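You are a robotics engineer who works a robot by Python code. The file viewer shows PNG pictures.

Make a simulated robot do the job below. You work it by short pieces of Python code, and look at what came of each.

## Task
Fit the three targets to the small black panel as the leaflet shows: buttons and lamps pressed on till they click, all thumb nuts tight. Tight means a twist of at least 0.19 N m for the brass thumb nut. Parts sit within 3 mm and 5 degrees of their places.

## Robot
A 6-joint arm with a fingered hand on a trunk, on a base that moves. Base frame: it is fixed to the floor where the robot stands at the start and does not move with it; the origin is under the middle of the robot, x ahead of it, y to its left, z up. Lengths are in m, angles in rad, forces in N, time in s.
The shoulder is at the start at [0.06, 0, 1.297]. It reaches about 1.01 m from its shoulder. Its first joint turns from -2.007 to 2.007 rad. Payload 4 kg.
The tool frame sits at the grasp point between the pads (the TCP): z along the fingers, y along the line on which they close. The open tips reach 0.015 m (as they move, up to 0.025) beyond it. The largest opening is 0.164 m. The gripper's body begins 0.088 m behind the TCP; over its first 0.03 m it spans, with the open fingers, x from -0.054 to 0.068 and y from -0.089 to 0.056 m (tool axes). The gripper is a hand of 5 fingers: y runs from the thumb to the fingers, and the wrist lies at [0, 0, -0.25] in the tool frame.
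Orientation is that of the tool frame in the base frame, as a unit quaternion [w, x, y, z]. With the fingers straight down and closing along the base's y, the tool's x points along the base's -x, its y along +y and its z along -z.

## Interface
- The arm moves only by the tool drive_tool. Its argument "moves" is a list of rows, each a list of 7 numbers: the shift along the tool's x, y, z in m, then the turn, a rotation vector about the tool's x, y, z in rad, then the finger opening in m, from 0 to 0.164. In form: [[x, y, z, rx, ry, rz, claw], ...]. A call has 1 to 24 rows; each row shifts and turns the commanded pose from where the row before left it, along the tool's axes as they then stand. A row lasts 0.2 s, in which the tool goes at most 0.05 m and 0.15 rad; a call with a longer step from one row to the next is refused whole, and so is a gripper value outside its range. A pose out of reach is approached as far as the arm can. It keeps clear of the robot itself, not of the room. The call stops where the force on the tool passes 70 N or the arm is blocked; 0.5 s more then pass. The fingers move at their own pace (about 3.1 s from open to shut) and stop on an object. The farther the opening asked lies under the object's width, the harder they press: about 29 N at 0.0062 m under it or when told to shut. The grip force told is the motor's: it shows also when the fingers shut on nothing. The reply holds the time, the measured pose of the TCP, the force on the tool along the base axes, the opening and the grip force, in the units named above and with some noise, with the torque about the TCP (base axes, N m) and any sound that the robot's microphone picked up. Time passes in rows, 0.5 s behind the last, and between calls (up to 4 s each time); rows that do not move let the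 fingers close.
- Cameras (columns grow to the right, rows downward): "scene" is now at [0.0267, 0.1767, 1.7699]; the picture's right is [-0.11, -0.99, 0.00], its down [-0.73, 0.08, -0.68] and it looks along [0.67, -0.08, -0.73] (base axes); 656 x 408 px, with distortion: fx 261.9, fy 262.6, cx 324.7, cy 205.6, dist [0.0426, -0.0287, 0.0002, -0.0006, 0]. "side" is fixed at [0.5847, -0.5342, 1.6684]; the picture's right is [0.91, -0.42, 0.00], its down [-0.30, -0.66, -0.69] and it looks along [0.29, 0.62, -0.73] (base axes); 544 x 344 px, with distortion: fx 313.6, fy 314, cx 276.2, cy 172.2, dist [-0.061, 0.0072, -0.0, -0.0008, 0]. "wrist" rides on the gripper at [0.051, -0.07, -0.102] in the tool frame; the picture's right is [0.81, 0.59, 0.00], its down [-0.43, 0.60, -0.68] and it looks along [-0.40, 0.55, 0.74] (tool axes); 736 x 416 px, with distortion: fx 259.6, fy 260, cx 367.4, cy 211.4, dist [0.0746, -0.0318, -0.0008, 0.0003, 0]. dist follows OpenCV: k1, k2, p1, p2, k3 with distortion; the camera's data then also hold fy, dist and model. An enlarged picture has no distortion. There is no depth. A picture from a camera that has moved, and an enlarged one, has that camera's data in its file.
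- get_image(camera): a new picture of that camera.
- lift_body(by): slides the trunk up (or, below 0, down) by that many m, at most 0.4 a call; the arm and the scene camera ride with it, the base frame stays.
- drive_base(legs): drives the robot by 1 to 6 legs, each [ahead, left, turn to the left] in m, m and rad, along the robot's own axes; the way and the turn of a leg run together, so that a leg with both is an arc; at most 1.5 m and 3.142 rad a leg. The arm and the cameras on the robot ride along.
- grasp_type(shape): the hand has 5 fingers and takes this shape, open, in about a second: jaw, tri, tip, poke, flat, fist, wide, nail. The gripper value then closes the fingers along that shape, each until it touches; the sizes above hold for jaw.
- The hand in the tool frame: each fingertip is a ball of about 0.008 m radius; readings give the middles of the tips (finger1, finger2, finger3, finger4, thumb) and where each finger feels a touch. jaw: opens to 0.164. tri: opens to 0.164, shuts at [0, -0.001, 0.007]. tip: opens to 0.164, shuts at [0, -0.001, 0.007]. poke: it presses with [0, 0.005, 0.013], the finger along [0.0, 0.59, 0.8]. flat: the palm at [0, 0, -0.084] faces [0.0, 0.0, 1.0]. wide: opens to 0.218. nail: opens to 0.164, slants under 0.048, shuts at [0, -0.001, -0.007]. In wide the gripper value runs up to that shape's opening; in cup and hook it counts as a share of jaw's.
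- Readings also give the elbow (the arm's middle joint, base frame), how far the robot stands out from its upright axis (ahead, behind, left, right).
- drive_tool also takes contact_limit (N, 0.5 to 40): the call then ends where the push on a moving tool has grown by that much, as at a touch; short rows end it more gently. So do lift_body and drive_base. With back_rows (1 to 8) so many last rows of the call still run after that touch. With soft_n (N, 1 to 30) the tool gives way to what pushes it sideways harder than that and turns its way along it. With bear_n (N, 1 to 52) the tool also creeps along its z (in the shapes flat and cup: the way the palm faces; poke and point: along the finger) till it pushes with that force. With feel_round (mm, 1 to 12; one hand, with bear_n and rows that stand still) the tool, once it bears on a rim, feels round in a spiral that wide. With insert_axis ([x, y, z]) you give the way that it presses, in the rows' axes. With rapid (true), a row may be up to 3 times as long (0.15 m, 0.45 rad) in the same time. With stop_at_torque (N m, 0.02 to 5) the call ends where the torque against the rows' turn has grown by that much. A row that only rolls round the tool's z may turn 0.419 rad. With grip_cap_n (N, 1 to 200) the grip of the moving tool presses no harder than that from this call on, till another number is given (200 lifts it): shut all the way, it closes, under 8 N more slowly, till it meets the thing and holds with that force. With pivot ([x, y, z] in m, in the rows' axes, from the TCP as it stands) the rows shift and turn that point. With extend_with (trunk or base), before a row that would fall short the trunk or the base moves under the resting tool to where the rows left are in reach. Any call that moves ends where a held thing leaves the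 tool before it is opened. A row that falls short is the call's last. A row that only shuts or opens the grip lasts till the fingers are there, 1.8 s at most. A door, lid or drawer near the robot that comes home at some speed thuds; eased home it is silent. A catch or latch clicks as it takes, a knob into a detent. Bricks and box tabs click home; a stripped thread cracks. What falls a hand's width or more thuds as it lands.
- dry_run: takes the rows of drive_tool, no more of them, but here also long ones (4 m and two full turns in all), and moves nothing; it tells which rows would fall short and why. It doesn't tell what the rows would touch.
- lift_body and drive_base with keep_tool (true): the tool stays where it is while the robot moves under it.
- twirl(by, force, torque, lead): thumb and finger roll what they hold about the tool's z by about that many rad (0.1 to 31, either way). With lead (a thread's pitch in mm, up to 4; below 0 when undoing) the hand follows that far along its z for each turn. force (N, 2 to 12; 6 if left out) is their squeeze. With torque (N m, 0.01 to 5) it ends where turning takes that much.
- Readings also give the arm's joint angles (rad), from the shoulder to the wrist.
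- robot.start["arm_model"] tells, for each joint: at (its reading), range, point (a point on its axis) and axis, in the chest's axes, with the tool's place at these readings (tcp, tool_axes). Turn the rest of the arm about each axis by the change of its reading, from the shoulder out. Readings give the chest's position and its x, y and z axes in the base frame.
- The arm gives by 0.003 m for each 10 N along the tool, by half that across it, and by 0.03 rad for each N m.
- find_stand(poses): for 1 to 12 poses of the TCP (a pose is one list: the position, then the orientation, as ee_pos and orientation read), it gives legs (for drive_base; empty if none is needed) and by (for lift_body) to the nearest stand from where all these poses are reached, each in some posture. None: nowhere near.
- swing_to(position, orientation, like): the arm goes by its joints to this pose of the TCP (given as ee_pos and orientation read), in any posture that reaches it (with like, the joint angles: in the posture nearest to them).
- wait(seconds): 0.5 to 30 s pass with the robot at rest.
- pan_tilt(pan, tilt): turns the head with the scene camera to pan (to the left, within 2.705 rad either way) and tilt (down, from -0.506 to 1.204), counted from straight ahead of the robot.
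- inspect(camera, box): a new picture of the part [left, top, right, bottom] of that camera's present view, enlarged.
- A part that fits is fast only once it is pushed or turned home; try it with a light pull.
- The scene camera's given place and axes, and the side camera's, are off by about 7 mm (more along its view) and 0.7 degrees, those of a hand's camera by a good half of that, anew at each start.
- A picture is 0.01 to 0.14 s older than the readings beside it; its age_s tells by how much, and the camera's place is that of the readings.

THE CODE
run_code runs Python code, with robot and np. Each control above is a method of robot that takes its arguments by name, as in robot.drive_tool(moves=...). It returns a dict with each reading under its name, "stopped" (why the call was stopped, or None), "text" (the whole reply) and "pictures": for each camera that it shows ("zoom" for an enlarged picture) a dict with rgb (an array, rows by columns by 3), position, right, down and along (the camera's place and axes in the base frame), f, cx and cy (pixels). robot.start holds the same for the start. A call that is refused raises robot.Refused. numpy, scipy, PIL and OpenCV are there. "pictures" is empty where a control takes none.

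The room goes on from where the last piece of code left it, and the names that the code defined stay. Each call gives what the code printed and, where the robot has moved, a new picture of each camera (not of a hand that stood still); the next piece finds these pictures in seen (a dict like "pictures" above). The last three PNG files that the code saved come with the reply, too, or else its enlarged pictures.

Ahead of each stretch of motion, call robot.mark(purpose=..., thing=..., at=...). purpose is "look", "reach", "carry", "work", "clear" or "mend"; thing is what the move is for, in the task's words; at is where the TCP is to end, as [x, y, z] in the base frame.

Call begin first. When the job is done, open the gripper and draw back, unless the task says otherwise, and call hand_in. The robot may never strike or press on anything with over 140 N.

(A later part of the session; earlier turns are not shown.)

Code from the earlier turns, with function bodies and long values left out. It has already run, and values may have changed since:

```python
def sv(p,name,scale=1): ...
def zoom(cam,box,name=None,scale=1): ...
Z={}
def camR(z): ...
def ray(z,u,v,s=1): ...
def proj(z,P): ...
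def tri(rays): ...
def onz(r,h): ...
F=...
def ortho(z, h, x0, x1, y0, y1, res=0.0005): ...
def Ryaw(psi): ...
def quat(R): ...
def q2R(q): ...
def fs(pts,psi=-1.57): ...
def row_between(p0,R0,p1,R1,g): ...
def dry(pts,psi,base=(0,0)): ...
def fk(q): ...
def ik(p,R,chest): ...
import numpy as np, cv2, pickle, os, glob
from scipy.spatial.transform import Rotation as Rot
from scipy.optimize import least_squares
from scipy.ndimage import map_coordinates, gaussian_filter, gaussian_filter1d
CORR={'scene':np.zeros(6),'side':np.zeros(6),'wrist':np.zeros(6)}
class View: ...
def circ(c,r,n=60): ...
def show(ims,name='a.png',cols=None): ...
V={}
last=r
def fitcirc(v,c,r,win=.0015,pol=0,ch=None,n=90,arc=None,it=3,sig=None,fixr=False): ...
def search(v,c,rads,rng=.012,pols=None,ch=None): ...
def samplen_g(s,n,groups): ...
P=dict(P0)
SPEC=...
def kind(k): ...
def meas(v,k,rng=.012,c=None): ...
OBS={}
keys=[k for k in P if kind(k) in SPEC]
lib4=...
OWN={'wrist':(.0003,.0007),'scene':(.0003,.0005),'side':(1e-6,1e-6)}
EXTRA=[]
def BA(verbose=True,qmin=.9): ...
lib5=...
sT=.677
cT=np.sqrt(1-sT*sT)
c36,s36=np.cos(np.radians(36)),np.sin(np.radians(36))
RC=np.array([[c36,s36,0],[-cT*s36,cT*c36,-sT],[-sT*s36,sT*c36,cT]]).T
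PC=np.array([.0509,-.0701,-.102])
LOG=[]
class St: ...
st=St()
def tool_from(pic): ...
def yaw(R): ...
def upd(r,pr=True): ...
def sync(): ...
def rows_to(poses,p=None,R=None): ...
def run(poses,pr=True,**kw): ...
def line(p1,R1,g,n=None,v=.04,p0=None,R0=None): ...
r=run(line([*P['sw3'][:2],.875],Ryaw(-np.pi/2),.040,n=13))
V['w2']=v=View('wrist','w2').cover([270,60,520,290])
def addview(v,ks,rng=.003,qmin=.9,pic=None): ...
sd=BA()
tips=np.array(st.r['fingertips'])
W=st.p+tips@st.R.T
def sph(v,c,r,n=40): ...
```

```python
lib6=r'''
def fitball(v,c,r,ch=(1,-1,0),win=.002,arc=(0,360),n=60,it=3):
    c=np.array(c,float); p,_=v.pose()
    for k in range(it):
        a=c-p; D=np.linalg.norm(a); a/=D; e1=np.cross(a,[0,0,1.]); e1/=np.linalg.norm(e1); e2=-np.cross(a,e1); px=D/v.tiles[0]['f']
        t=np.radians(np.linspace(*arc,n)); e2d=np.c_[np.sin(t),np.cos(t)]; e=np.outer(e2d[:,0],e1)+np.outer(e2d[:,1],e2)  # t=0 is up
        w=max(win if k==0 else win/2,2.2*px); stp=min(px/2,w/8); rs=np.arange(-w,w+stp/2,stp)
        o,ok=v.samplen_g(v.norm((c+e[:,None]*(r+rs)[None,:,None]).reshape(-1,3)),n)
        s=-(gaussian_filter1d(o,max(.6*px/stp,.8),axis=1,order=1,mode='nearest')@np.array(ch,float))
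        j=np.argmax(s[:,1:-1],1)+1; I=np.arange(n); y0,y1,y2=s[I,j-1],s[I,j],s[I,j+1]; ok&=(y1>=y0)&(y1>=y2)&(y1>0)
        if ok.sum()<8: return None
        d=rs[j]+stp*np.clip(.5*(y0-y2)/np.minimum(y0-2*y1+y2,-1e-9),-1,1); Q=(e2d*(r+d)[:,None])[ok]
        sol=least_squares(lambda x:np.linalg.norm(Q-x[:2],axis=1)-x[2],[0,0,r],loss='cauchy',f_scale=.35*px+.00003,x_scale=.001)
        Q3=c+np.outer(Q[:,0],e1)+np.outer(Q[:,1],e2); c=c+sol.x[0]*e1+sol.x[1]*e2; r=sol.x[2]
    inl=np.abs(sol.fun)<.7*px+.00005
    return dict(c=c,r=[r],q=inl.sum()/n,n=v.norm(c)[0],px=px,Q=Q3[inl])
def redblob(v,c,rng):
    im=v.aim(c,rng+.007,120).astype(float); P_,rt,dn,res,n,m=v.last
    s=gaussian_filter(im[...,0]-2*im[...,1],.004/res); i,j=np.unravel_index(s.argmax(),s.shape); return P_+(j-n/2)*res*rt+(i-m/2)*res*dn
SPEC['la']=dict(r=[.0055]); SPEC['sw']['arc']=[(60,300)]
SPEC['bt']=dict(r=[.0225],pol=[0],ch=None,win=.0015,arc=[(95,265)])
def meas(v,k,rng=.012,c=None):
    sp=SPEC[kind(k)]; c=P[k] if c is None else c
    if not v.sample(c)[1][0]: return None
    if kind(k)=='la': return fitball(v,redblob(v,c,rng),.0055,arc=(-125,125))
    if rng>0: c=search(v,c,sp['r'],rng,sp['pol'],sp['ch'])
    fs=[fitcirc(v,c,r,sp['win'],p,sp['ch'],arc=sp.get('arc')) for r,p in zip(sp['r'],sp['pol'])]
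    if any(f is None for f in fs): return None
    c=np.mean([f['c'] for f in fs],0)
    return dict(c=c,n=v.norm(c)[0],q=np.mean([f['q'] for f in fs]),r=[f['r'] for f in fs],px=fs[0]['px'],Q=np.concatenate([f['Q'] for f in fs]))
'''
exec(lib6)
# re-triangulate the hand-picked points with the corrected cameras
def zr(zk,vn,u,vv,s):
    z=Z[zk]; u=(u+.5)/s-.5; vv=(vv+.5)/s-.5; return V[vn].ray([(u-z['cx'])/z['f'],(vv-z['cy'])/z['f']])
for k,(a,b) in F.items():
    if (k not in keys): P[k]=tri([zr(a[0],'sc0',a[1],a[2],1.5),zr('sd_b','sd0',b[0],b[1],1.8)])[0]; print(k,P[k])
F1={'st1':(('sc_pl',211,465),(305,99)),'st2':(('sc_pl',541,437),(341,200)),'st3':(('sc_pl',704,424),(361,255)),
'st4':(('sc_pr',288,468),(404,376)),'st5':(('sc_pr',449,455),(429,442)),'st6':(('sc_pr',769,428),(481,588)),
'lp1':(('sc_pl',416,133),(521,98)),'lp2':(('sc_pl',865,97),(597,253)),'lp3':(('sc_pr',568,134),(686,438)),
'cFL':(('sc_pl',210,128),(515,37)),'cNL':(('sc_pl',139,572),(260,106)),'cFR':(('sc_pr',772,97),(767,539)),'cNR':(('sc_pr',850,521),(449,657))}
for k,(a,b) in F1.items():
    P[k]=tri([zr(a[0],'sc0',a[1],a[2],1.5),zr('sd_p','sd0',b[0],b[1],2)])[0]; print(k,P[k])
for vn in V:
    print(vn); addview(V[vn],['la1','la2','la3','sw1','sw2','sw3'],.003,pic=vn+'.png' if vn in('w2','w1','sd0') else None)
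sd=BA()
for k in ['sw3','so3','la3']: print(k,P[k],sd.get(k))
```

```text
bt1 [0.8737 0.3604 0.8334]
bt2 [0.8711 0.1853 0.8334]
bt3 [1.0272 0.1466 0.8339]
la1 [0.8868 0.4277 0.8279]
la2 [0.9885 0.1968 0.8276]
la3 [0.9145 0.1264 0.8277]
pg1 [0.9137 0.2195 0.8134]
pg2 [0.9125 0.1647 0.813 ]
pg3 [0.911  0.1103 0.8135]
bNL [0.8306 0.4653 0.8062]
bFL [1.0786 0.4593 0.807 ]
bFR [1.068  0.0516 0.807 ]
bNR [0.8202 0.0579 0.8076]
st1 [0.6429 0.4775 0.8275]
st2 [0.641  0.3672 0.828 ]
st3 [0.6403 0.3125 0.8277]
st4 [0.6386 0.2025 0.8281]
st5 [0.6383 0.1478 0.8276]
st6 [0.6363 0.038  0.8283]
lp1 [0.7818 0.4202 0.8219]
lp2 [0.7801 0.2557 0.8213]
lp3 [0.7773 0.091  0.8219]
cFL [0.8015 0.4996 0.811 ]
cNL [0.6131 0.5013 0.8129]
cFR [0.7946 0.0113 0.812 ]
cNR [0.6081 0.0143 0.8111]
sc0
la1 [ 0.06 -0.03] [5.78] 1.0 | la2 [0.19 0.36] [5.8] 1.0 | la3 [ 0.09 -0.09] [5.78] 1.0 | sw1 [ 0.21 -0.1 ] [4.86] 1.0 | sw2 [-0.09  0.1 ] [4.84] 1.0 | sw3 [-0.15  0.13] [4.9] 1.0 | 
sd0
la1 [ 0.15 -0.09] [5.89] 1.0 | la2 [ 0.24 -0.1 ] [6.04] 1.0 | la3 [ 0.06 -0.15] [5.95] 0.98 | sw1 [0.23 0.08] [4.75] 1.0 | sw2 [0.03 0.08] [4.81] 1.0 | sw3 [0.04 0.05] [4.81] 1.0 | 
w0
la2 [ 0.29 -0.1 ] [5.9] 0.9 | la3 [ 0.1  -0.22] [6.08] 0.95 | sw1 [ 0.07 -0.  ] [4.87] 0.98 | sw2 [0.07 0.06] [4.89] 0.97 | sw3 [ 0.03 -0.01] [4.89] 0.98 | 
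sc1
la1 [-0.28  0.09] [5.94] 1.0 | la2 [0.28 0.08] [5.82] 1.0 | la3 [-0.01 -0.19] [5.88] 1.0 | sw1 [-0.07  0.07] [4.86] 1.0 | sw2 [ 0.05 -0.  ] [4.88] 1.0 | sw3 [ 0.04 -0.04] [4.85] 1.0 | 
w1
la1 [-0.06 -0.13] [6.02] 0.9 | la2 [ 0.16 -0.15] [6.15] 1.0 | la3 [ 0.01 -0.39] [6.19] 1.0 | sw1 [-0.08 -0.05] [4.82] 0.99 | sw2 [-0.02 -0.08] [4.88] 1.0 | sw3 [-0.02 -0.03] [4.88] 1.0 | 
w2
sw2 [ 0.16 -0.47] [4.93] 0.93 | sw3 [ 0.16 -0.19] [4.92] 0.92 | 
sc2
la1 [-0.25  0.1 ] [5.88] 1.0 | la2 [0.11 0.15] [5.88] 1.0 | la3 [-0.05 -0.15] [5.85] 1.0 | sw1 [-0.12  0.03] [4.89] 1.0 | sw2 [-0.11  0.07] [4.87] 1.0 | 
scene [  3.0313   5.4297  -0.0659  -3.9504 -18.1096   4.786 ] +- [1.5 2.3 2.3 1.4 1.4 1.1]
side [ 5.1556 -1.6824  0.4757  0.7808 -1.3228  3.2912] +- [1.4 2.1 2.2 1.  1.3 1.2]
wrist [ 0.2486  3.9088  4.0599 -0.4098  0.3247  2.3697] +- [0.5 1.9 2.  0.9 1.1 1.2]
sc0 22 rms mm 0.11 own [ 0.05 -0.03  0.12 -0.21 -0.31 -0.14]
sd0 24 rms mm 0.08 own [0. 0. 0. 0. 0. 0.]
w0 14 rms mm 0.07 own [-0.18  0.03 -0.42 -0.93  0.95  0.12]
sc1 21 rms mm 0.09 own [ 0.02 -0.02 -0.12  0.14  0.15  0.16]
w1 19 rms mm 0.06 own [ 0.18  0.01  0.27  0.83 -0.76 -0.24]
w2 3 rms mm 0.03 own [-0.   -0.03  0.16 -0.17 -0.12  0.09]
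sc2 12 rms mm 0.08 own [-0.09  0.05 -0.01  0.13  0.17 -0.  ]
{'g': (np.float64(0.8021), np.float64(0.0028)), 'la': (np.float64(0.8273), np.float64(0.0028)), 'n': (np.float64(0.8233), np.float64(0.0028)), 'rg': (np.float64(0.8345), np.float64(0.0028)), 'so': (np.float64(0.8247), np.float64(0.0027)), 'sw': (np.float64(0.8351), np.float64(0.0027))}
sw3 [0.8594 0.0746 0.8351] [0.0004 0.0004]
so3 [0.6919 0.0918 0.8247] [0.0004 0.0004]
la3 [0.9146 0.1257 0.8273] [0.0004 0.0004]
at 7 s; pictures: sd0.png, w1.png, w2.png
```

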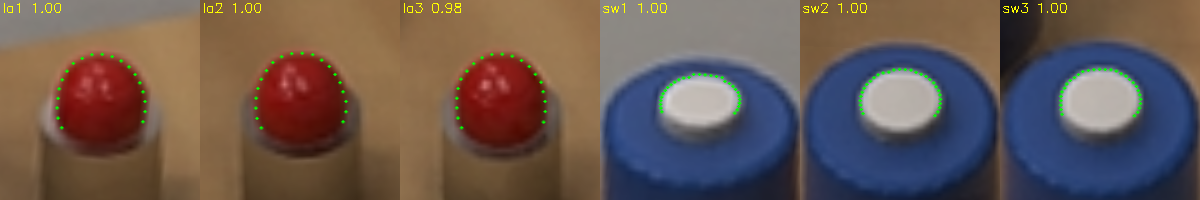

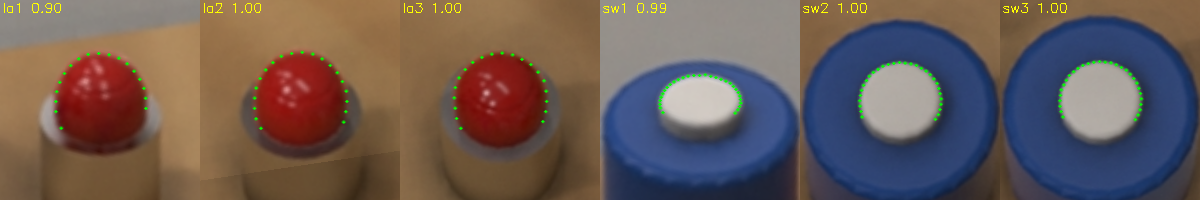

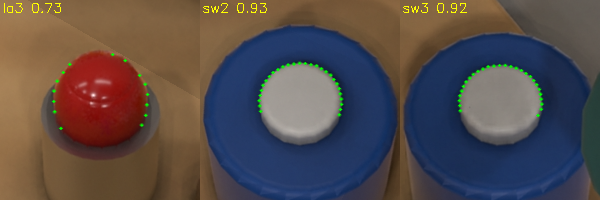

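```python
def tipsil(v,tip):
    p,R=v.R0@RC.T,None
    Rt=v.R0@RC.T; pt=v.p0-Rt@PC; c=pt+Rt@np.array(tip)
    im=v.aim(c,.016,400,marks=[sph(v,c,.008)],gain=1.3); raw=v.aim(c,.016,400).astype(float); res=v.last[3]
    s=gaussian_filter(raw[...,1]-raw[...,0],1.5); mask=s>10
    col=mask[:,185:215].mean(1)>.5; ys=np.nonzero(col)[0]; bot=(ys.max()-200)*res
    rowm=mask[170:200].mean(0)>.5; xs=np.nonzero(rowm)[0]
    cp,_=v.pose(); a=(c-cp)/np.linalg.norm(c-cp)
    print(v.name,'bottom %.2f'%(bot*1e3),'left/right',(xs.min()-200)*res*1e3,(xs.max()-200)*res*1e3,'sin',np.hypot(a[0],a[1]),'D',np.linalg.norm(c-cp))
    return im
ims=[tipsil(V['w0'],[-0.0528,0.0724,0.0074]),tipsil(V['w1'],[-0.0528,0.0724,0.0074]),tipsil(V['w2'],[-0.0139,0.0199,0.0051])]
show(ims,'a.png')
s=P['sw2']; o=P['so3']
ims=[V[n].aim(s-[0,0,.012],.025,500,marks=[circ([*s[:2],.832],.0118),circ([*s[:2],.807],.0118)],gain=1.3) for n in ('w2','w0','w1')]
ims+=[V[n].aim(o-[0,0,.005],.032,500,marks=[circ(o,.0125),circ(o,.0175),(circ([*o[:2],.818],.0245),(255,0,0)),(circ([*o[:2],.812],.0245),(255,255,0)),(circ([*o[:2],.812],.0125),(255,255,0))],gain=2) for n in ('w0','sc1','sd0')]
show(ims,'b.png',3)
```

```text
w0 bottom 8.88 left/right -9.600000000000001 10.72 sin 0.8443098624311961 D 0.20233573692159612
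w1 bottom 7.52 left/right -8.88 10.96 sin 0.8409310912927559 D 0.20254117397331214
w2 bottom 8.88 left/right -8.480000000000002 11.520000000000001 sin 0.7036706610840077 D 0.15003750261073082
at 7 s; pictures: a.png, b.png
```

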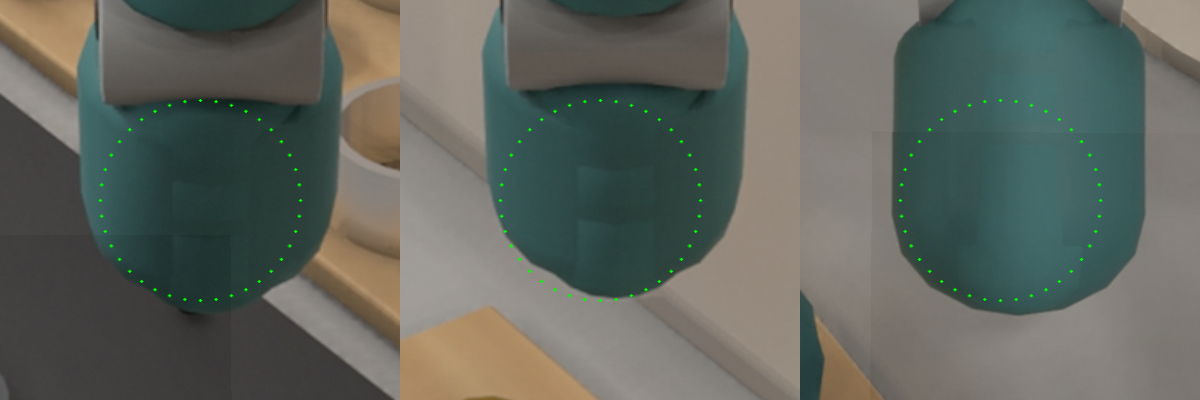

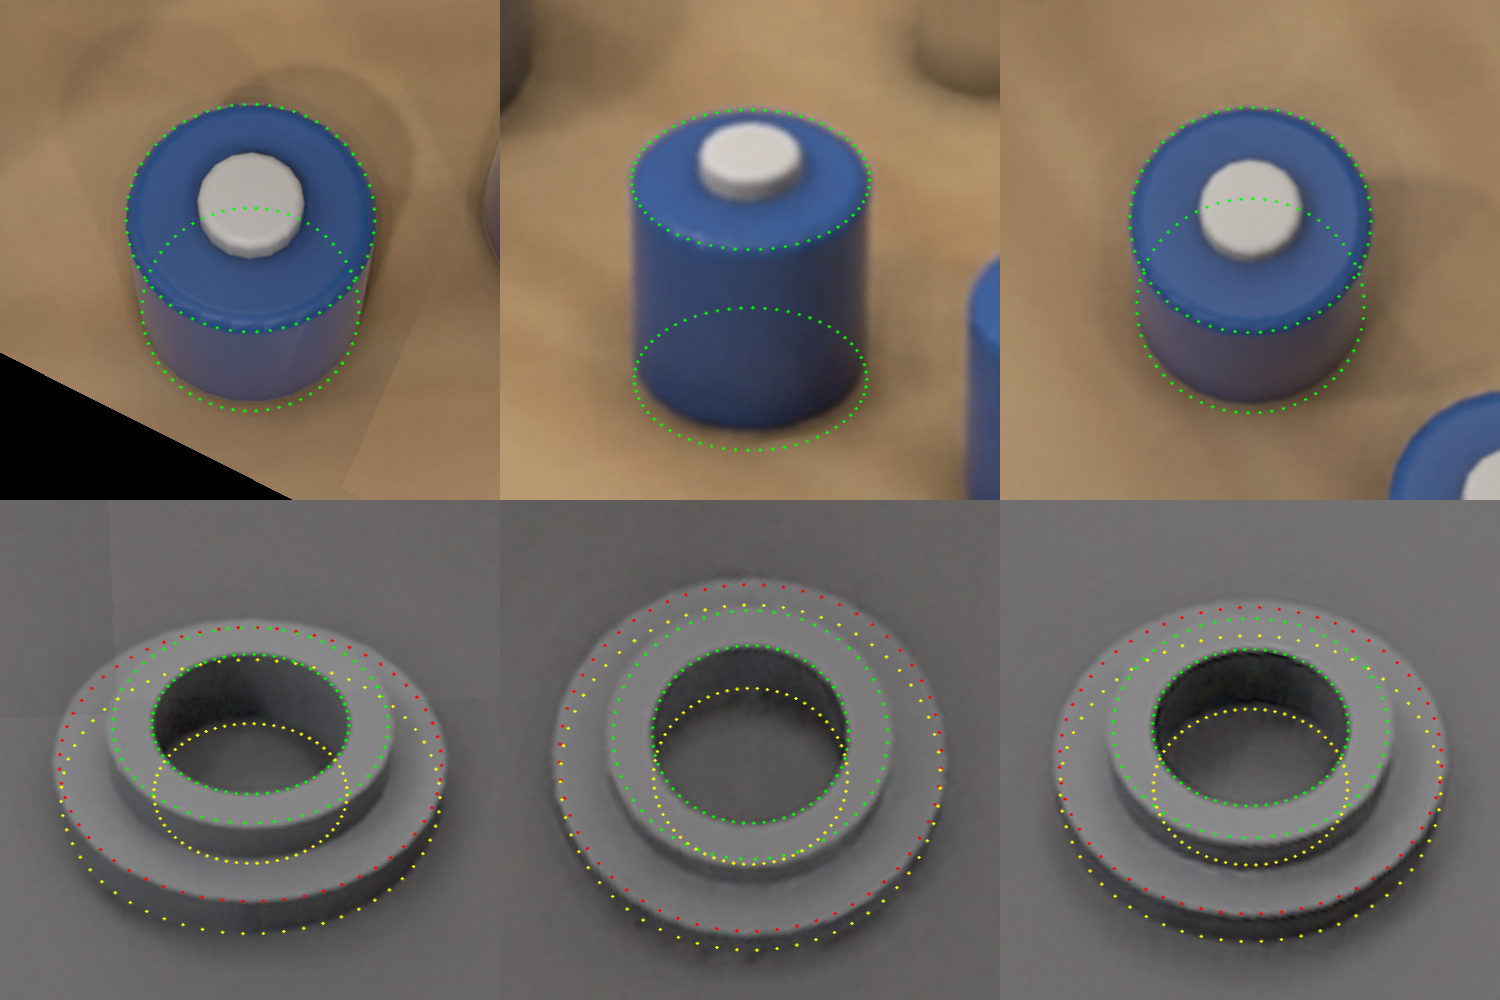

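```python
# small height gauge from the fingertip outline
EXTRA[:]=[lambda C,O,X:((RC@C['wrist'][:3])[2]-(-.0005))/.0004]
sd=BA(False); print(CORR['wrist']*1e3,P['sw3'],P['so3'])
sync(); Rg=Ryaw(-np.pi/2); pg=np.array([*P['sw3'][:2],P['sw3'][2]-.0022])
robot.mark(purpose='reach',thing='blue switch',at=pg.tolist())
ps=[(pg+[0,0,.018],Rg,.04),(pg+[0,0,.004],Rg,.04),(pg,Rg,.04),(pg,Rg,.04),(pg,Rg,0.)]
r=run(ps,grip_cap_n=10); print(r['fingertips'])
V['w3']=v=View('wrist','w3').cover([290,110,450,280])
show([v.aim(st.p-[0,0,.01],[.04,.035],900,marks=[circ([*P['sw3'][:2],P['sw3'][2]],.0049),circ([*P['sw3'][:2],P['sw3'][2]-.003],.0118)],gain=1.3)],'a.png')
```

```text
[ 0.2505  4.4643  3.4515 -0.4086  0.3247  2.3501] [0.8594 0.0746 0.8359] [0.6919 0.0918 0.8256]
t 10.0 p [0.8577 0.0738 0.8338] yaw -90.0 tilt [-1.6  1.5] ee-p [-0.1 -0.2  0.4] F [0.2, 0.4, 0.2] T [0.01, 0.03, -0.04] gap 0.0212 gf 10.1 | mean force: [0.1, -0.09, -0.06] ; touch: [-, [0.0073, 0.0083, 0.0061], [-0.0065, 0.0088, 0.0067], -, [0.0001, -0.0127, 0.0056]] ; joints allow a turn about the tool's z of: [3.142, -2.793]
[[0.0903, -0.0298, 0.0043], [0.0101, 0.0147, 0.0064], [-0.0096, 0.0131, 0.0053], [-0.0997, -0.0333, -0.0004], [-0.0003, -0.0182, 0.0061]]
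at 10 s; pictures: scene, wrist, side, a.png
```

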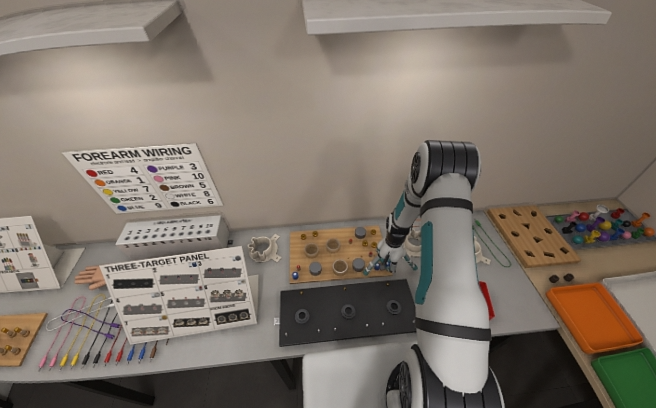

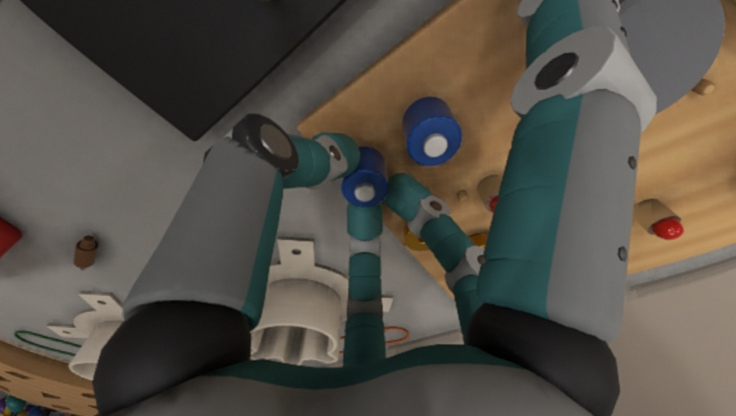

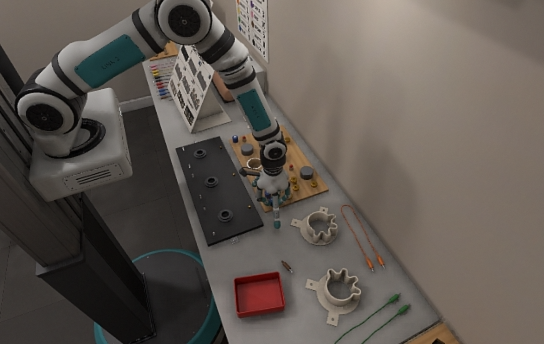

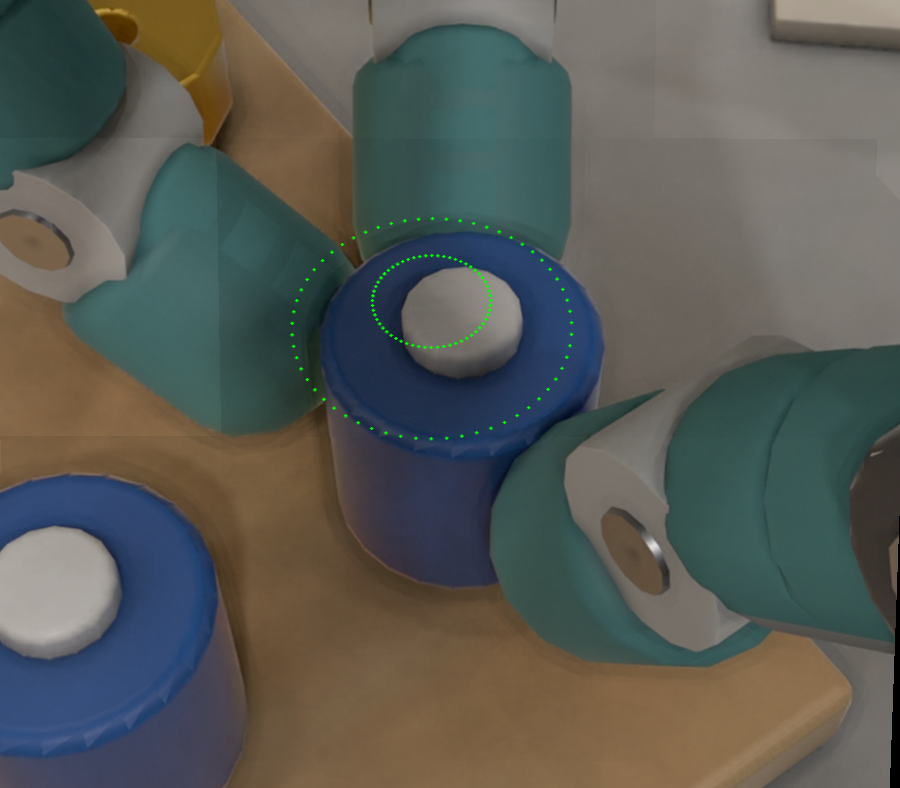

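```python
def to_tool(v,c):
    Rt=v.R0@RC.T; pt=v.p0-Rt@PC; return (np.array(c)-pt)@Rt
def to_world(v,c):
    Rt=v.R0@RC.T; pt=v.p0-Rt@PC; return pt+Rt@np.array(c)
m=meas(v,'sw3',.005); print(m['c'],m['r'],m['q'],to_tool(v,m['c']))
zt=P['sw3'][2]
f1=fitcirc(v,[*m['c'][:2],zt-.0035],.0118,.001,-1,[0,-1,1],arc=[(70,290)]); print(f1['c'],f1['r'],f1['q'],to_tool(v,f1['c']))
f2=fitcirc(v,[*m['c'][:2],zt-.0258],.0118,.0012,-1,[-1,0,1],arc=[(-80,10)],fixr=True); print(f2['c'],f2['r'],f2['q'],to_tool(v,f2['c']))
m2=meas(v,'sw2',.003); print('sw2',m2['c']-P['sw2'],m2['r'])
f3=fitcirc(v,[*m2['c'][:2],zt-.0258],.0118,.0012,-1,[-1,0,1],arc=[(-80,80)]); print(f3['c']-m2['c'],f3['r'],f3['q'])
held=to_tool(v,m['c'])
show([v.aim(st.p-[0,0,.01],[.04,.035],700,marks=[m['Q'],f1['Q'],f2['Q'],f3['Q']],gain=1.3)],'a.png')
sync(); Rg=Ryaw(-np.pi/2)
tgt=np.array([*(P['so3']-Rg@held)[:2],.859])
robot.mark(purpose='carry',thing='blue switch',at=[*tgt[:2],.838])
def arc(p1,R1,g,zc,v=.04,p0=None,R0=None,up=.012,dn=.008,nmin=0,gs=None):
    """smooth lift - cross - lower path; zc is the crossing height"""
    p0=st.cp if p0 is None else np.array(p0); R0=st.cR if R0 is None else R0; p1=np.array(p1,float)
    y0=yaw(R0); y1=y0+((yaw(R1)-y0+np.pi)%(2*np.pi)-np.pi) if not isinstance(R1,float) else R1
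    return None
p0=st.p.copy(); ps=[(p0+[0,0,.010],Rg,0.),(p0+[-.004,0,.024],Rg,0.)]
a=p0+[-.004,0,.024]
for t,dz in [(.12,.006),(.36,.008),(.62,.007),(.85,.005),(.97,.002),(1,0)]:
    q=a+(tgt-a)*t; q[2]+=dz; ps.append((q,Rg,0.))
r=run(ps); print(r['fingertips'],tgt)
```

```text
[0.8567 0.0734 0.8359] [np.float64(0.004953664444451961)] 0.8555555555555555 [-0.0005 -0.001  -0.0021]
[0.8568 0.0733 0.8324] 0.011950579543365567 0.8555555555555555 [-0.0005 -0.001   0.0014]
[0.8569 0.073  0.8101] 0.0118 0.8333333333333334 [-0.0009 -0.0008  0.0237]
sw2 [-0.0015 -0.0004  0.    ] [np.float64(0.004907238489271795)]
[-0.0001 -0.0009 -0.0258] 0.010860599161040924 0.26666666666666666
t 11.9 p [0.6949 0.0922 0.8611] yaw -89.9 tilt [-1.6 -0.9] ee-p [-1.2 -1.4 -0. ] F [-0.7, 0.1, 0.1] T [-0.03, 0.0, -0.01] gap 0.0212 gf 10.1 | touch: [-, [0.0071, 0.0092, 0.0059], [-0.0063, 0.0092, 0.0062], -, [0.0003, -0.013, 0.0055]] ; joints allow a turn about the tool's z of: [4.712, -4.363]
[[0.0894, -0.0288, 0.0048], [0.0101, 0.0147, 0.0064], [-0.0096, 0.0131, 0.0053], [-0.0997, -0.0333, -0.0004], [-0.0003, -0.0182, 0.0061]] [0.6929 0.0923 0.859 ]
at 12 s; pictures: scene, wrist, side, a.png
```

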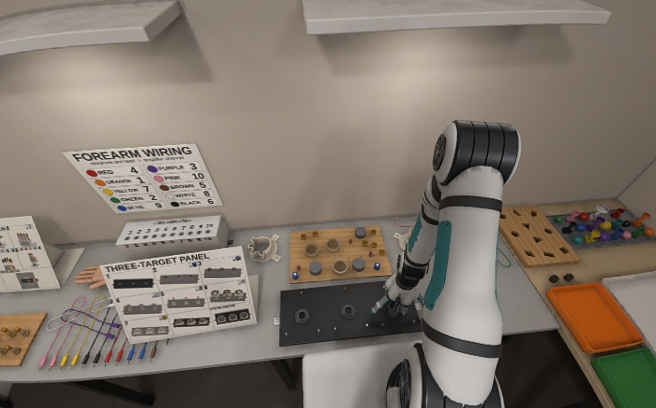

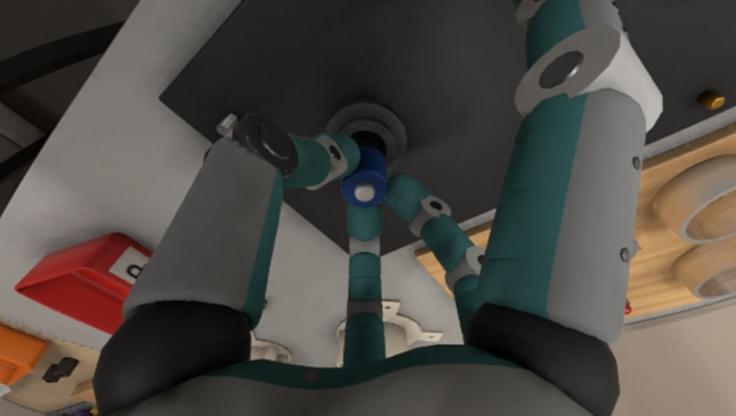

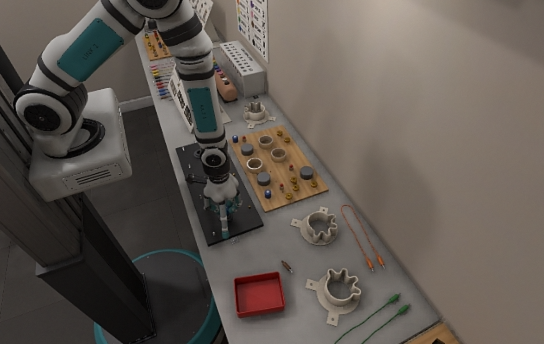

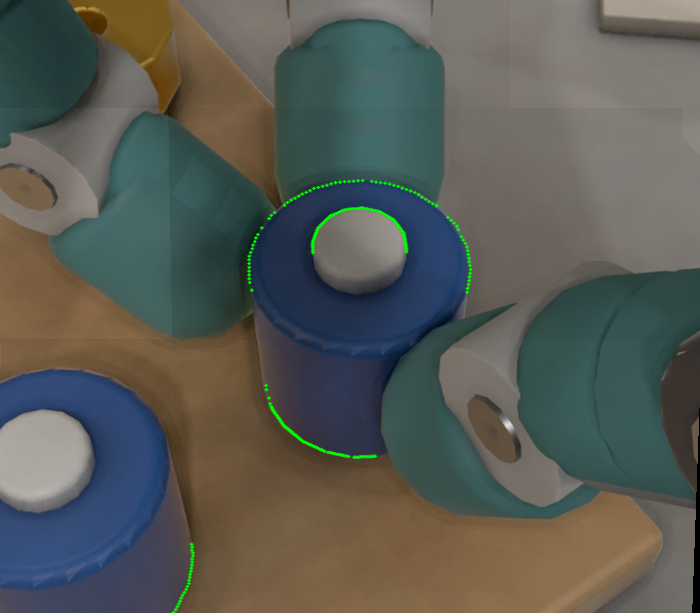

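```python
V['w4']=v=View('wrist','w4').cover([320,95,415,215]); v.coverP(P['lp2'],.008); v.coverP(P['st6'],.008); v.coverP(P['g2b'],.008)
o=P['so3']
hw=to_world(v,held)
f1=fitcirc(v,o,.0125,.0025,1,arc=[(-80,50)]); print('inner',f1['c']-o,f1['r'],f1['q'])
f2=fitcirc(v,o-[0,0,.0062],.0252,.0025,-1,arc=[(-100,50)]); print('flange',f2['c']-o,f2['r'],f2['q'])
f3=fitcirc(v,o,.018,.002,-1,arc=[(-80,50)]); print('collar',f3['c']-o,f3['r'],f3['q'])
m=meas(v,'sw3',0,c=hw); print('held',to_tool(v,m['c']),held,m['q'])
fb=fitcirc(v,hw-[0,0,.0258],.0118,.0012,-1,[-1,0,1],arc=[(-80,10)],fixr=True); print(to_tool(v,fb['c']))
show([v.aim(st.p-[0,0,.025],[.04,.04],900,marks=[f1['Q'],f2['Q'],f3['Q'],m['Q'],fb['Q'],(circ(o,.0125),(255,0,0))],gain=1.8)],'a.png')
show([v.aim(P[k],.012,300,marks=[P[k]],gain=1.5) for k in ('lp2','st6','g2b')]+[V[n].aim(P[k],.012,300,marks=[P[k]],gain=1.5) for n in ('w0','sc1','sd0') for k in ('lp2','st6','lp3')],'b.png',6)
for l in LOG: print(l[0]['joint angles'],l[0]['chest position'],l[0]['ee_pos'],l[1],np.array(l[0]['chest position'])+np.array(l[0]['chest axes']).T@fk(np.array(l[0]['joint angles']))[0])
```

```text
inner [0.0002 0.001  0.    ] 0.012738867208023398 0.9666666666666667
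flange [ 0.0003  0.001  -0.0062] 0.025199011649850812 0.9888888888888889
collar [0.0003 0.001  0.    ] 0.018387889525244876 0.9555555555555556
held [-0.0005 -0.001  -0.0021] [-0.0005 -0.001  -0.0021] 0.8555555555555555
[-0.0007 -0.0008  0.0237]
[0.271, 0.349, 0.0, 2.051, -0.002, 0.74, -1.84] [0.3231, 0.1894, 1.2962] [0.8245, 0.0648, 1.0931] [0.8245 0.064  1.0925] [0.8237 0.0634 1.0932]
[0.269, 0.353, 0.0, 2.049, -0.002, 0.742, -1.84] [0.3246, 0.1908, 1.2971] [0.8265, 0.0652, 1.0921] [0.8263 0.0643 1.0911] [0.825  0.0657 1.0926]
[0.234, 0.897, 0.0, 1.864, 0.003, 0.377, -0.243] [0.3256, 0.1907, 1.2952] [0.8577, 0.0736, 0.8758] [0.8589 0.075  0.8747] [0.8573 0.0752 0.8741]
[0.237, 1.0, 0.0, 1.805, 0.005, 0.337, -0.246] [0.3254, 0.1907, 1.2952] [0.8576, 0.0736, 0.8342] [0.8577 0.0738 0.8338] [0.8577 0.0737 0.8344]
[0.305, 0.801, 0.0, 2.325, 0.03, 0.016, -0.34] [0.3248, 0.19, 1.2964] [0.6937, 0.0908, 0.8611] [0.6949 0.0922 0.8611] [0.6934 0.0903 0.8606]
at 12 s; pictures: a.png, b.png
```

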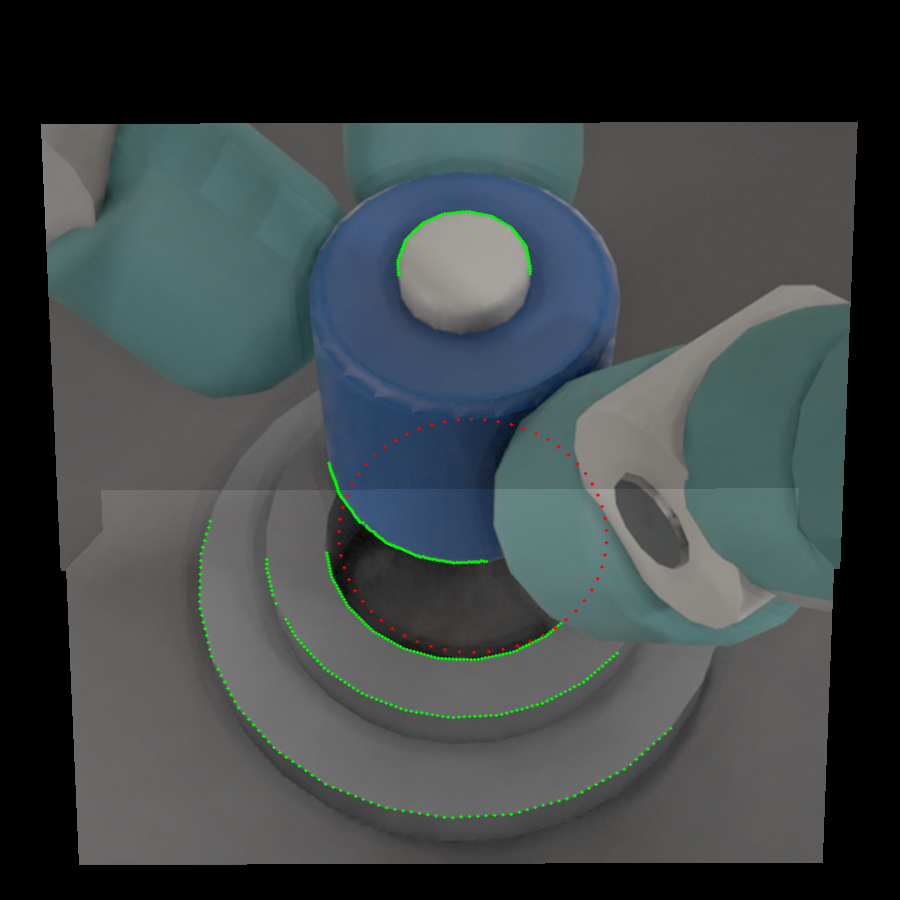

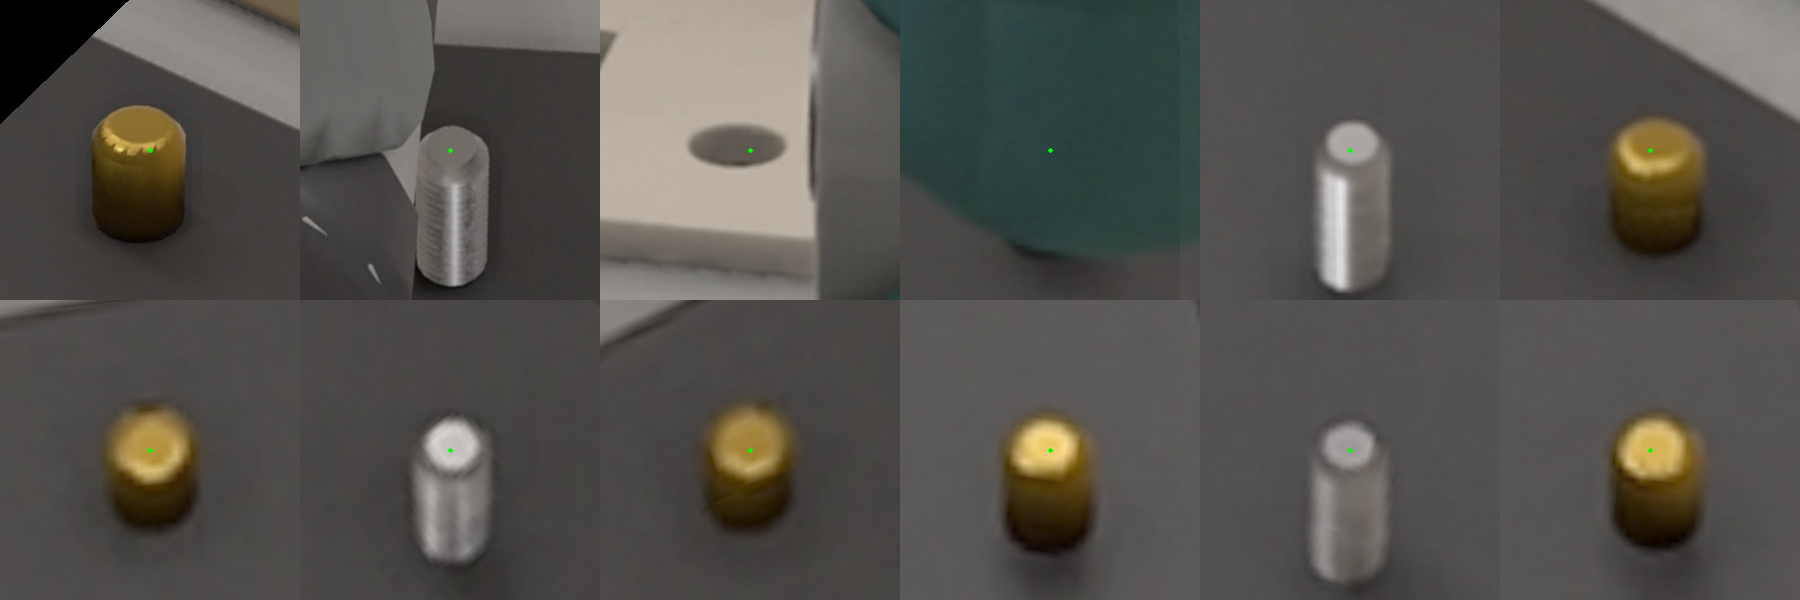

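```python
SPEC['lp']=dict(r=[.0027],pol=[0],ch=None,win=.0007)
SPEC['st']=dict(r=[.0021],pol=[-1],ch=None,win=.0006)
SPEC['fl']=dict(r=[.0251],pol=[-1],ch=None,win=.002)
for i in '123': P['fl'+i]=P['so'+i]-[0,0,.0062]
for k in ['lp1','lp2','lp3']+['st%d'%i for i in range(1,7)]: P[k]=P[k]+[0,-.0003,.0006]
def measpin(v,k,rng=.003,c=None):
    """axis of an upright pin from its two side edges + height from the far rim of its top"""
    c=np.array(P[k] if c is None else c,float); R={'lp':.0037,'st':.003}[kind(k)]
    return None
ims=[]
for vn in ['sc0','sd0','w0','sc1','w1','sc2','w4']:
    print(vn); addview(V[vn],['lp1','lp2','lp3']+['st%d'%i for i in range(1,7)]+['fl1','fl2','fl3'],.003,qmin=.85,pic=vn+'.png' if vn in('w0','sc1','w4') else None)
```

```text
sc0
lp1 [0.07 0.17] [3.17] 1.0 | lp2 [-0.   -0.03] [3.2] 1.0 | lp3 [0.06 0.26] [3.01] 1.0 | st1 [0.19 0.47] [2.01] 1.0 | st2 [0.28 0.43] [2.01] 1.0 | st3 [0.41 0.2 ] [1.99] 1.0 | st4 [0.33 0.11] [2.04] 1.0 | st5 [0.2  0.14] [1.97] 1.0 | st6 [0.26 0.01] [2.02] 1.0 | fl1 [ 0.01 -0.18] [25.12] 1.0 | fl2 [ 0.12 -0.1 ] [25.12] 1.0 | fl3 [-0.06  0.11] [25.08] 1.0 | 
sd0
lp1 [-0.21 -0.01] [2.78] 0.98 | lp2 [-0.56  0.09] [2.52] 0.96 | lp3 [ 0.05 -0.23] [2.65] 1.0 | st1 [-0.88  2.14] [1.97] 1.0 | st2 [-0.52  1.54] [1.94] 1.0 | st3 [-0.55  1.37] [1.98] 1.0 | st4 [-0.17  1.12] [1.97] 1.0 | st5 [-0.55  1.19] [2.01] 1.0 | st6 [-0.12  0.31] [2.] 1.0 | fl1 [-0.24  0.16] [25.12] 1.0 | fl2 [-0.12 -0.05] [25.13] 1.0 | fl3 [-0.03  0.06] [25.09] 1.0 | 
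w0
st1 [0.03 3.14] [1.95] 1.0 | st2 [-0.04  2.25] [2.12] 1.0 | st3 [0.01 2.16] [2.05] 1.0 | st4 [0.12 1.38] [2.07] 1.0 | st5 [0.04 1.56] [2.07] 1.0 | st6 [0.31 0.42] [2.01] 1.0 | fl2 [0.09 0.37] [25.19] 0.86 | fl3 [0.06 0.19] [25.14] 1.0 | 
sc1
lp1 [0.51 0.57] [3.05] 1.0 | lp2 [-0.12  0.27] [2.73] 0.97 | lp3 [0.2  0.27] [2.77] 1.0 | st1 [-0.06  0.36] [2.] 1.0 | st2 [0.12 0.6 ] [2.02] 1.0 | st3 [0.17 0.32] [2.01] 1.0 | st4 [-0.03  0.21] [2.01] 1.0 | st5 [-0.27 -0.05] [2.01] 1.0 | st6 [0.02 0.04] [2.05] 1.0 | fl1 [0.21 0.07] [25.1] 1.0 | fl2 [0.13 0.17] [25.15] 1.0 | fl3 [-0.03  0.2 ] [25.1] 1.0 | 
w1
lp2 [-0.39  0.47] [2.7] 0.88 | lp3 [0.02 0.1 ] [2.64] 0.87 | 
sc2
lp1 [0.38 0.61] [2.98] 1.0 | lp2 [-0.17  0.04] [2.7] 1.0 | lp3 [-0.02  0.51] [2.67] 1.0 | st1 [-0.07  0.35] [1.99] 1.0 | st2 [0.09 0.61] [1.98] 1.0 | st3 [0.17 0.28] [2.] 1.0 | st4 [ 0.15 -0.05] [2.01] 1.0 | st5 [-0.09 -0.41] [2.] 1.0 | fl1 [0.19 0.07] [25.09] 1.0 | fl2 [ 0.28 -0.02] [25.14] 0.99 | 
w4
at 12 s; pictures: w0.png, sc1.png, w4.png
```

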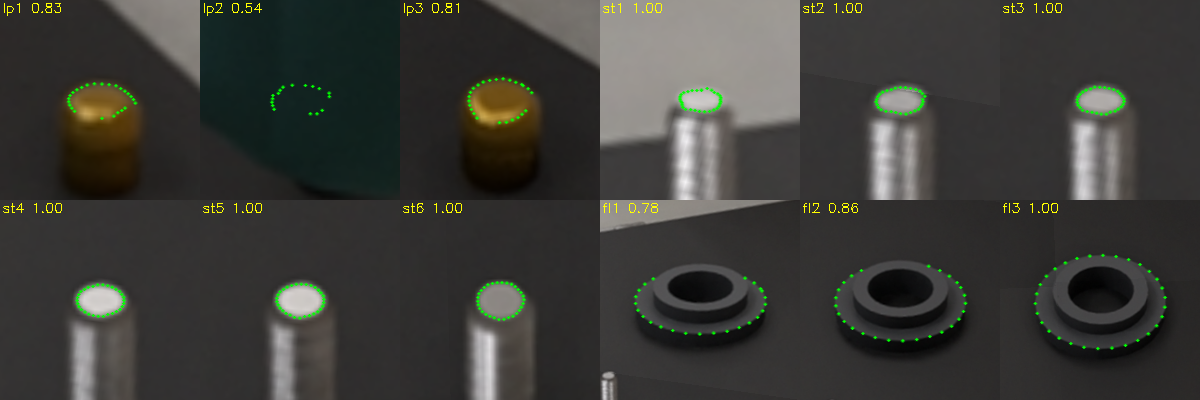

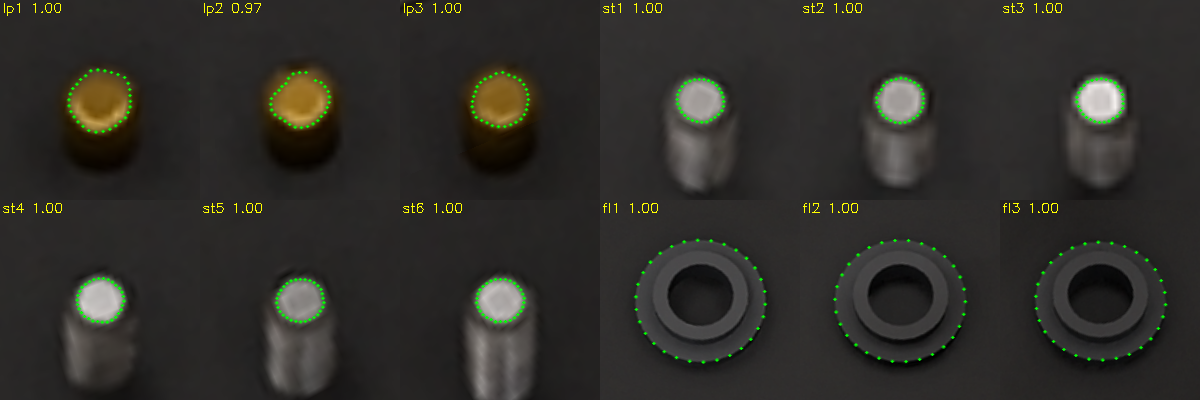

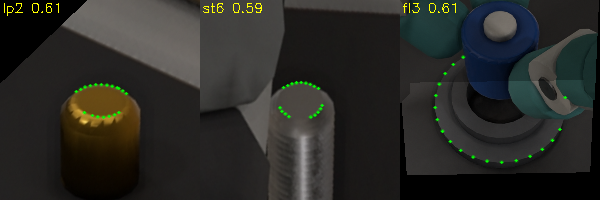

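```python
lib7=r'''
EO={}   # (view,key,ring) -> dict(N=normalised edge points, px)
CO={}   # (view,key) -> dict(n, sig)
RAD={('so',0):.0125,('so',1):.0183,('fl',0):.0251,('sw',0):.0049,('rg',0):.0252,('rg',1):.0289,('n',0):.0031,('g',0):.0038,('st',0):.002,('bt',0):.0238}
def addedge(v,k,j,Q,px,m=14):
    if len(Q)<8: return
    Q=Q[np.linspace(0,len(Q)-1,min(m,len(Q))).astype(int)]; EO[v.name,k,j]=dict(N=v.norm(Q),px=px)
def backp(v,N,z,c=None,own=None):
    p,R=v.pose(c,own); d=np.c_[N,np.ones(len(N))]@R.T; return p[:2]+d[:,:2]*((z-p[2])/d[:,2])[:,None]
def pack(vn):
    E=[(k,j,e) for (v,k,j),e in EO.items() if v==vn]; Cc=[(k,e) for (v,k),e in CO.items() if v==vn]
    d=dict(E=E,C=Cc)
    if E:
        d['N']=np.concatenate([e['N'] for _,_,e in E]); d['i']=np.concatenate([np.full(len(e['N']),i) for i,(_,_,e) in enumerate(E)])
        d['cnt']=np.bincount(d['i']); d['px']=np.array([e['px'] for _,_,e in E])
    return d
def vres(v,d,X,Rd,c,own,raw=False):
    out=[];rw=[]
    if d['E']:
        Cn=np.array([X[k] for k,_,_ in d['E']]); R_=np.array([Rd[kind(k),j] for k,j,_ in d['E']]); i=d['i']
        q=backp(v,d['N'],Cn[i,2],c,own)-Cn[i,:2]; rr=np.linalg.norm(q,axis=1); e=rr-R_[i]
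        p,_=v.pose(c,own); a=Cn[i]-p; a/=np.linalg.norm(a,axis=1)[:,None]; u=q/rr[:,None]; e=e*np.sqrt(1-(u*a[:,:2]).sum(1)**2)
        mu=np.bincount(i,e)/d['cnt']; out+=[mu/(.25*d['px']+.00004),(e-mu[i])/(.7*d['px'][i]+.00012)]; rw.append(e)
    for k,o in d['C']:
        e=(v.norm(X[k],c,own)[0]-o['n'])*np.linalg.norm(X[k]-v.p0)/np.sqrt(1+(o['n']**2).sum()); out.append(e/o['sig']); rw.append(e)
    if raw: return np.concatenate(rw)
    t=np.concatenate(out); return np.sign(t)*np.sqrt(8*(np.sqrt(1+t*t/4)-1)+1e-18)
OWN={'wrist':(.001,.002),'scene':(.001,.001),'side':(1e-6,1e-6)}
def XK(k): return 'so'+k[2:] if kind(k)=='fl' else k
def BA2(verbose=True,use=None):
    allv=sorted({v for v,_,_ in EO}|{v for v,_ in CO}); allv=[v for v in allv if use is None or v in use]; D={v:pack(v) for v in allv}
    kall=sorted({k for v in allv for k,_,_ in D[v]['E']}|{k for v in allv for k,_ in D[v]['C']}); ks=sorted({XK(k) for k in kall}); grp=sorted({kind(k) for k in kall})
    rk=sorted({(kind(k),j) for v in allv for k,j,_ in D[v]['E']}); vs=[v for v in allv if V[v].cam!='side']; cams=['scene','side','wrist']
    x0=np.r_[np.concatenate([CORR[c] for c in cams]),np.concatenate([V[v].own for v in vs]),np.concatenate([P[k][:2] for k in ks]),[np.mean([P[k][2] for k in kall if kind(k)==g]) for g in grp],[RAD[r] for r in rk]]
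    o1=18;o2=o1+6*len(vs);o3=o2+2*len(ks);o4=o3+len(grp); ki={k:o2+2*ks.index(XK(k)) for k in kall}; gi={k:o3+grp.index(kind(k)) for k in kall}
    def un(x):
        return {c:x[6*i:6*i+6] for i,c in enumerate(cams)},{v:x[o1+6*i:o1+6*i+6] for i,v in enumerate(vs)},{k:np.array([x[ki[k]],x[ki[k]+1],x[gi[k]]]) for k in kall},dict(zip(rk,x[o4:]))
    def res(x):
        C,O,X,Rd=un(x)
        r=[vres(V[v],D[v],X,Rd,C[V[v].cam],O.get(v,np.zeros(6))) for v in allv]
        r+=[C['scene']/[.005,.005,.008,.009,.009,.009],C['side']/[.005,.005,.008,.009,.009,.009],C['wrist']/[.003,.003,.004,.005,.005,.005]]
        r+=[O[v]/np.repeat(OWN[V[v].cam],3) for v in vs]+[np.atleast_1d(e(C,O,X)) for e in EXTRA]+[(x[o2:]-x0[o2:])/.02]
        return np.concatenate(r)
    x=x0.copy()
    for it in range(6):
        r0=res(x); J=np.stack([(res(x+1e-6*e)-r0)/1e-6 for e in np.eye(len(x))],1); dx=np.linalg.lstsq(J,-r0,rcond=None)[0]; x=x+dx
        if np.abs(dx).max()<2e-5: break
    C,O,X,Rd=un(x); sd=np.sqrt(np.diag(np.linalg.inv(J.T@J)))
    for c in cams: CORR[c]=C[c].copy()
    for v in vs: V[v].own=O[v].copy()
    for k in kall: P[k]=X[k]
    RAD.update(Rd)
    if verbose:
        for i,c in enumerate(cams): print(c,(CORR[c]*1e3).round(2),'+-',(sd[6*i:6*i+6]*1e3).round(1))
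        for v in allv: print(v,len(D[v]['E']),len(D[v]['C']),'rms mm %.2f'%(1e3*np.sqrt((vres(V[v],D[v],X,Rd,None,None,True)**2).mean())),'own',(V[v].own*1e3).round(2))
        print({g:round(float(x[o3+i]),4) for i,g in enumerate(grp)},{k:round(float(r)*1e3,2) for k,r in Rd.items()})
def true_tool(v):
    """tool pose from the view's own (fitted) pose"""
    p,R=v.pose(); c=CORR['wrist']; R0=R@Rot.from_rotvec(c[3:]).as_matrix().T; p0=p-R0@c[:3]; Rt=R0@RC.T; return p0-Rt@PC,Rt
def to_tool(v,c):
    pt,Rt=true_tool(v); return (np.array(c)-pt)@Rt
def to_world(v,c):
    pt,Rt=true_tool(v); return pt+np.array(c)@Rt.T
EDGE={('so',0):(1,None,None),('so',1):(-1,None,[(-85,85)]),('fl',0):(-1,None,None),('sw',0):(-1,[.5,.5,0],[(60,300)]),('rg',0):(0,None,None),('rg',1):(0,None,None),('n',0):(1,None,None),('g',0):(1,None,None),('st',0):(-1,None,None),('bt',0):(0,None,[(95,265)])}
def edges(v,ks,win=.001,qmin=.5,rng=0,pic=None,pr=True,tol=.002):
    ims=[]
    for k in ks:
        if not v.sample(P[k])[1][0]: continue
        c=P[k]; Qs=[]
        js=[j for (g,j) in EDGE if g==kind(k)]
        if rng: c=search(v,c,[RAD[kind(k),j] for j in js if EDGE[kind(k),j][2] is None or len(js)==1],rng,[EDGE[kind(k),j][0] for j in js if EDGE[kind(k),j][2] is None or len(js)==1],EDGE[kind(k),0][1])
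        for j in js:
            pol,ch,arc=EDGE[kind(k),j]; f=fitcirc(v,c,RAD[kind(k),j],min(win,RAD[kind(k),j]*.4),pol,ch,arc=arc,fixr=False)
            if f is None: continue
            good=f['q']>=qmin and abs(f['r']-RAD[kind(k),j])<.00025+.02*f['r']+.5*f['px'] and np.linalg.norm(f['c']-P[k])<tol+rng
            if good: addedge(v,k,j,f['Q'],f['px']); Qs.append(f['Q'][::2])
            else: EO.pop((v.name,k,j),None); Qs.append((f['Q'][::2],(255,0,0)))
            if pr and good: print(k,j,((f['c']-P[k])[:2]*1e3).round(1),'%.2f %.2f'%(f['r']*1e3,f['q']),end=' | ')
        if pic:
            im=v.aim(P[k],RAD[kind(k),js[-1]]*1.2+.005,220,marks=Qs,gain=1.4); cv2.putText(im,k,(2,12),0,.45,(255,255,0)); ims.append(im)
    if pr: print()
    if ims: show(ims,pic,min(6,len(ims)))
'''
exec(lib7)
EXTRA[:]=[]
BA(False,qmin=.85)
for (vn,k),m in OBS.items():
    if m['q']<.9: continue
    if kind(k) in('la','lp'): CO[vn,k]=dict(n=m['n'],sig=.3*m['px']+.0002)
    else: edges(V[vn],[k],qmin=.8,pr=False)
edges(V['w3'],['sw2'],rng=.003); V['w4'].own[:]=0
edges(V['w4'],['so3','fl3','g2b'],win=.002,qmin=.3,pic='a.png')
# w4: pin and stud tops picked in the last picture
def pick(v,Pc,half,n,u,vv):
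    own=v.own.copy(); v.aim(Pc,half,n); P_,rt,dn,res,n,m=v.last; return v.norm(P_+(u-n/2)*res*rt+(vv-m/2)*res*dn)[0]
hn=V['w3'].norm(V['w3'].p0-(V['w3'].R0@RC.T)@PC+(V['w3'].R0@RC.T)@held)
show([V['w4'].aim(P[k],.008,400,marks=[P[k]],gain=1.5) for k in ('lp2','st6')],'b.png')
print(P['lp2'],P['st6'],CORR['wrist'])
```

```text
sw2 0 [-1.7 -0.2] 4.91 0.90 | 
so3 0 [0.4 1.1] 12.81 0.46 | so3 1 [0.5 1.1] 18.38 0.77 | fl3 0 [0.5 1. ] 25.23 0.60 | g2b 0 [1.6 0.4] 3.87 0.97 | 
[0.7799 0.2564 0.8212] [0.636  0.038  0.8285] [ 0.001   0.0034  0.0038 -0.0018 -0.0007  0.0018]
at 12 s; pictures: a.png, b.png
```

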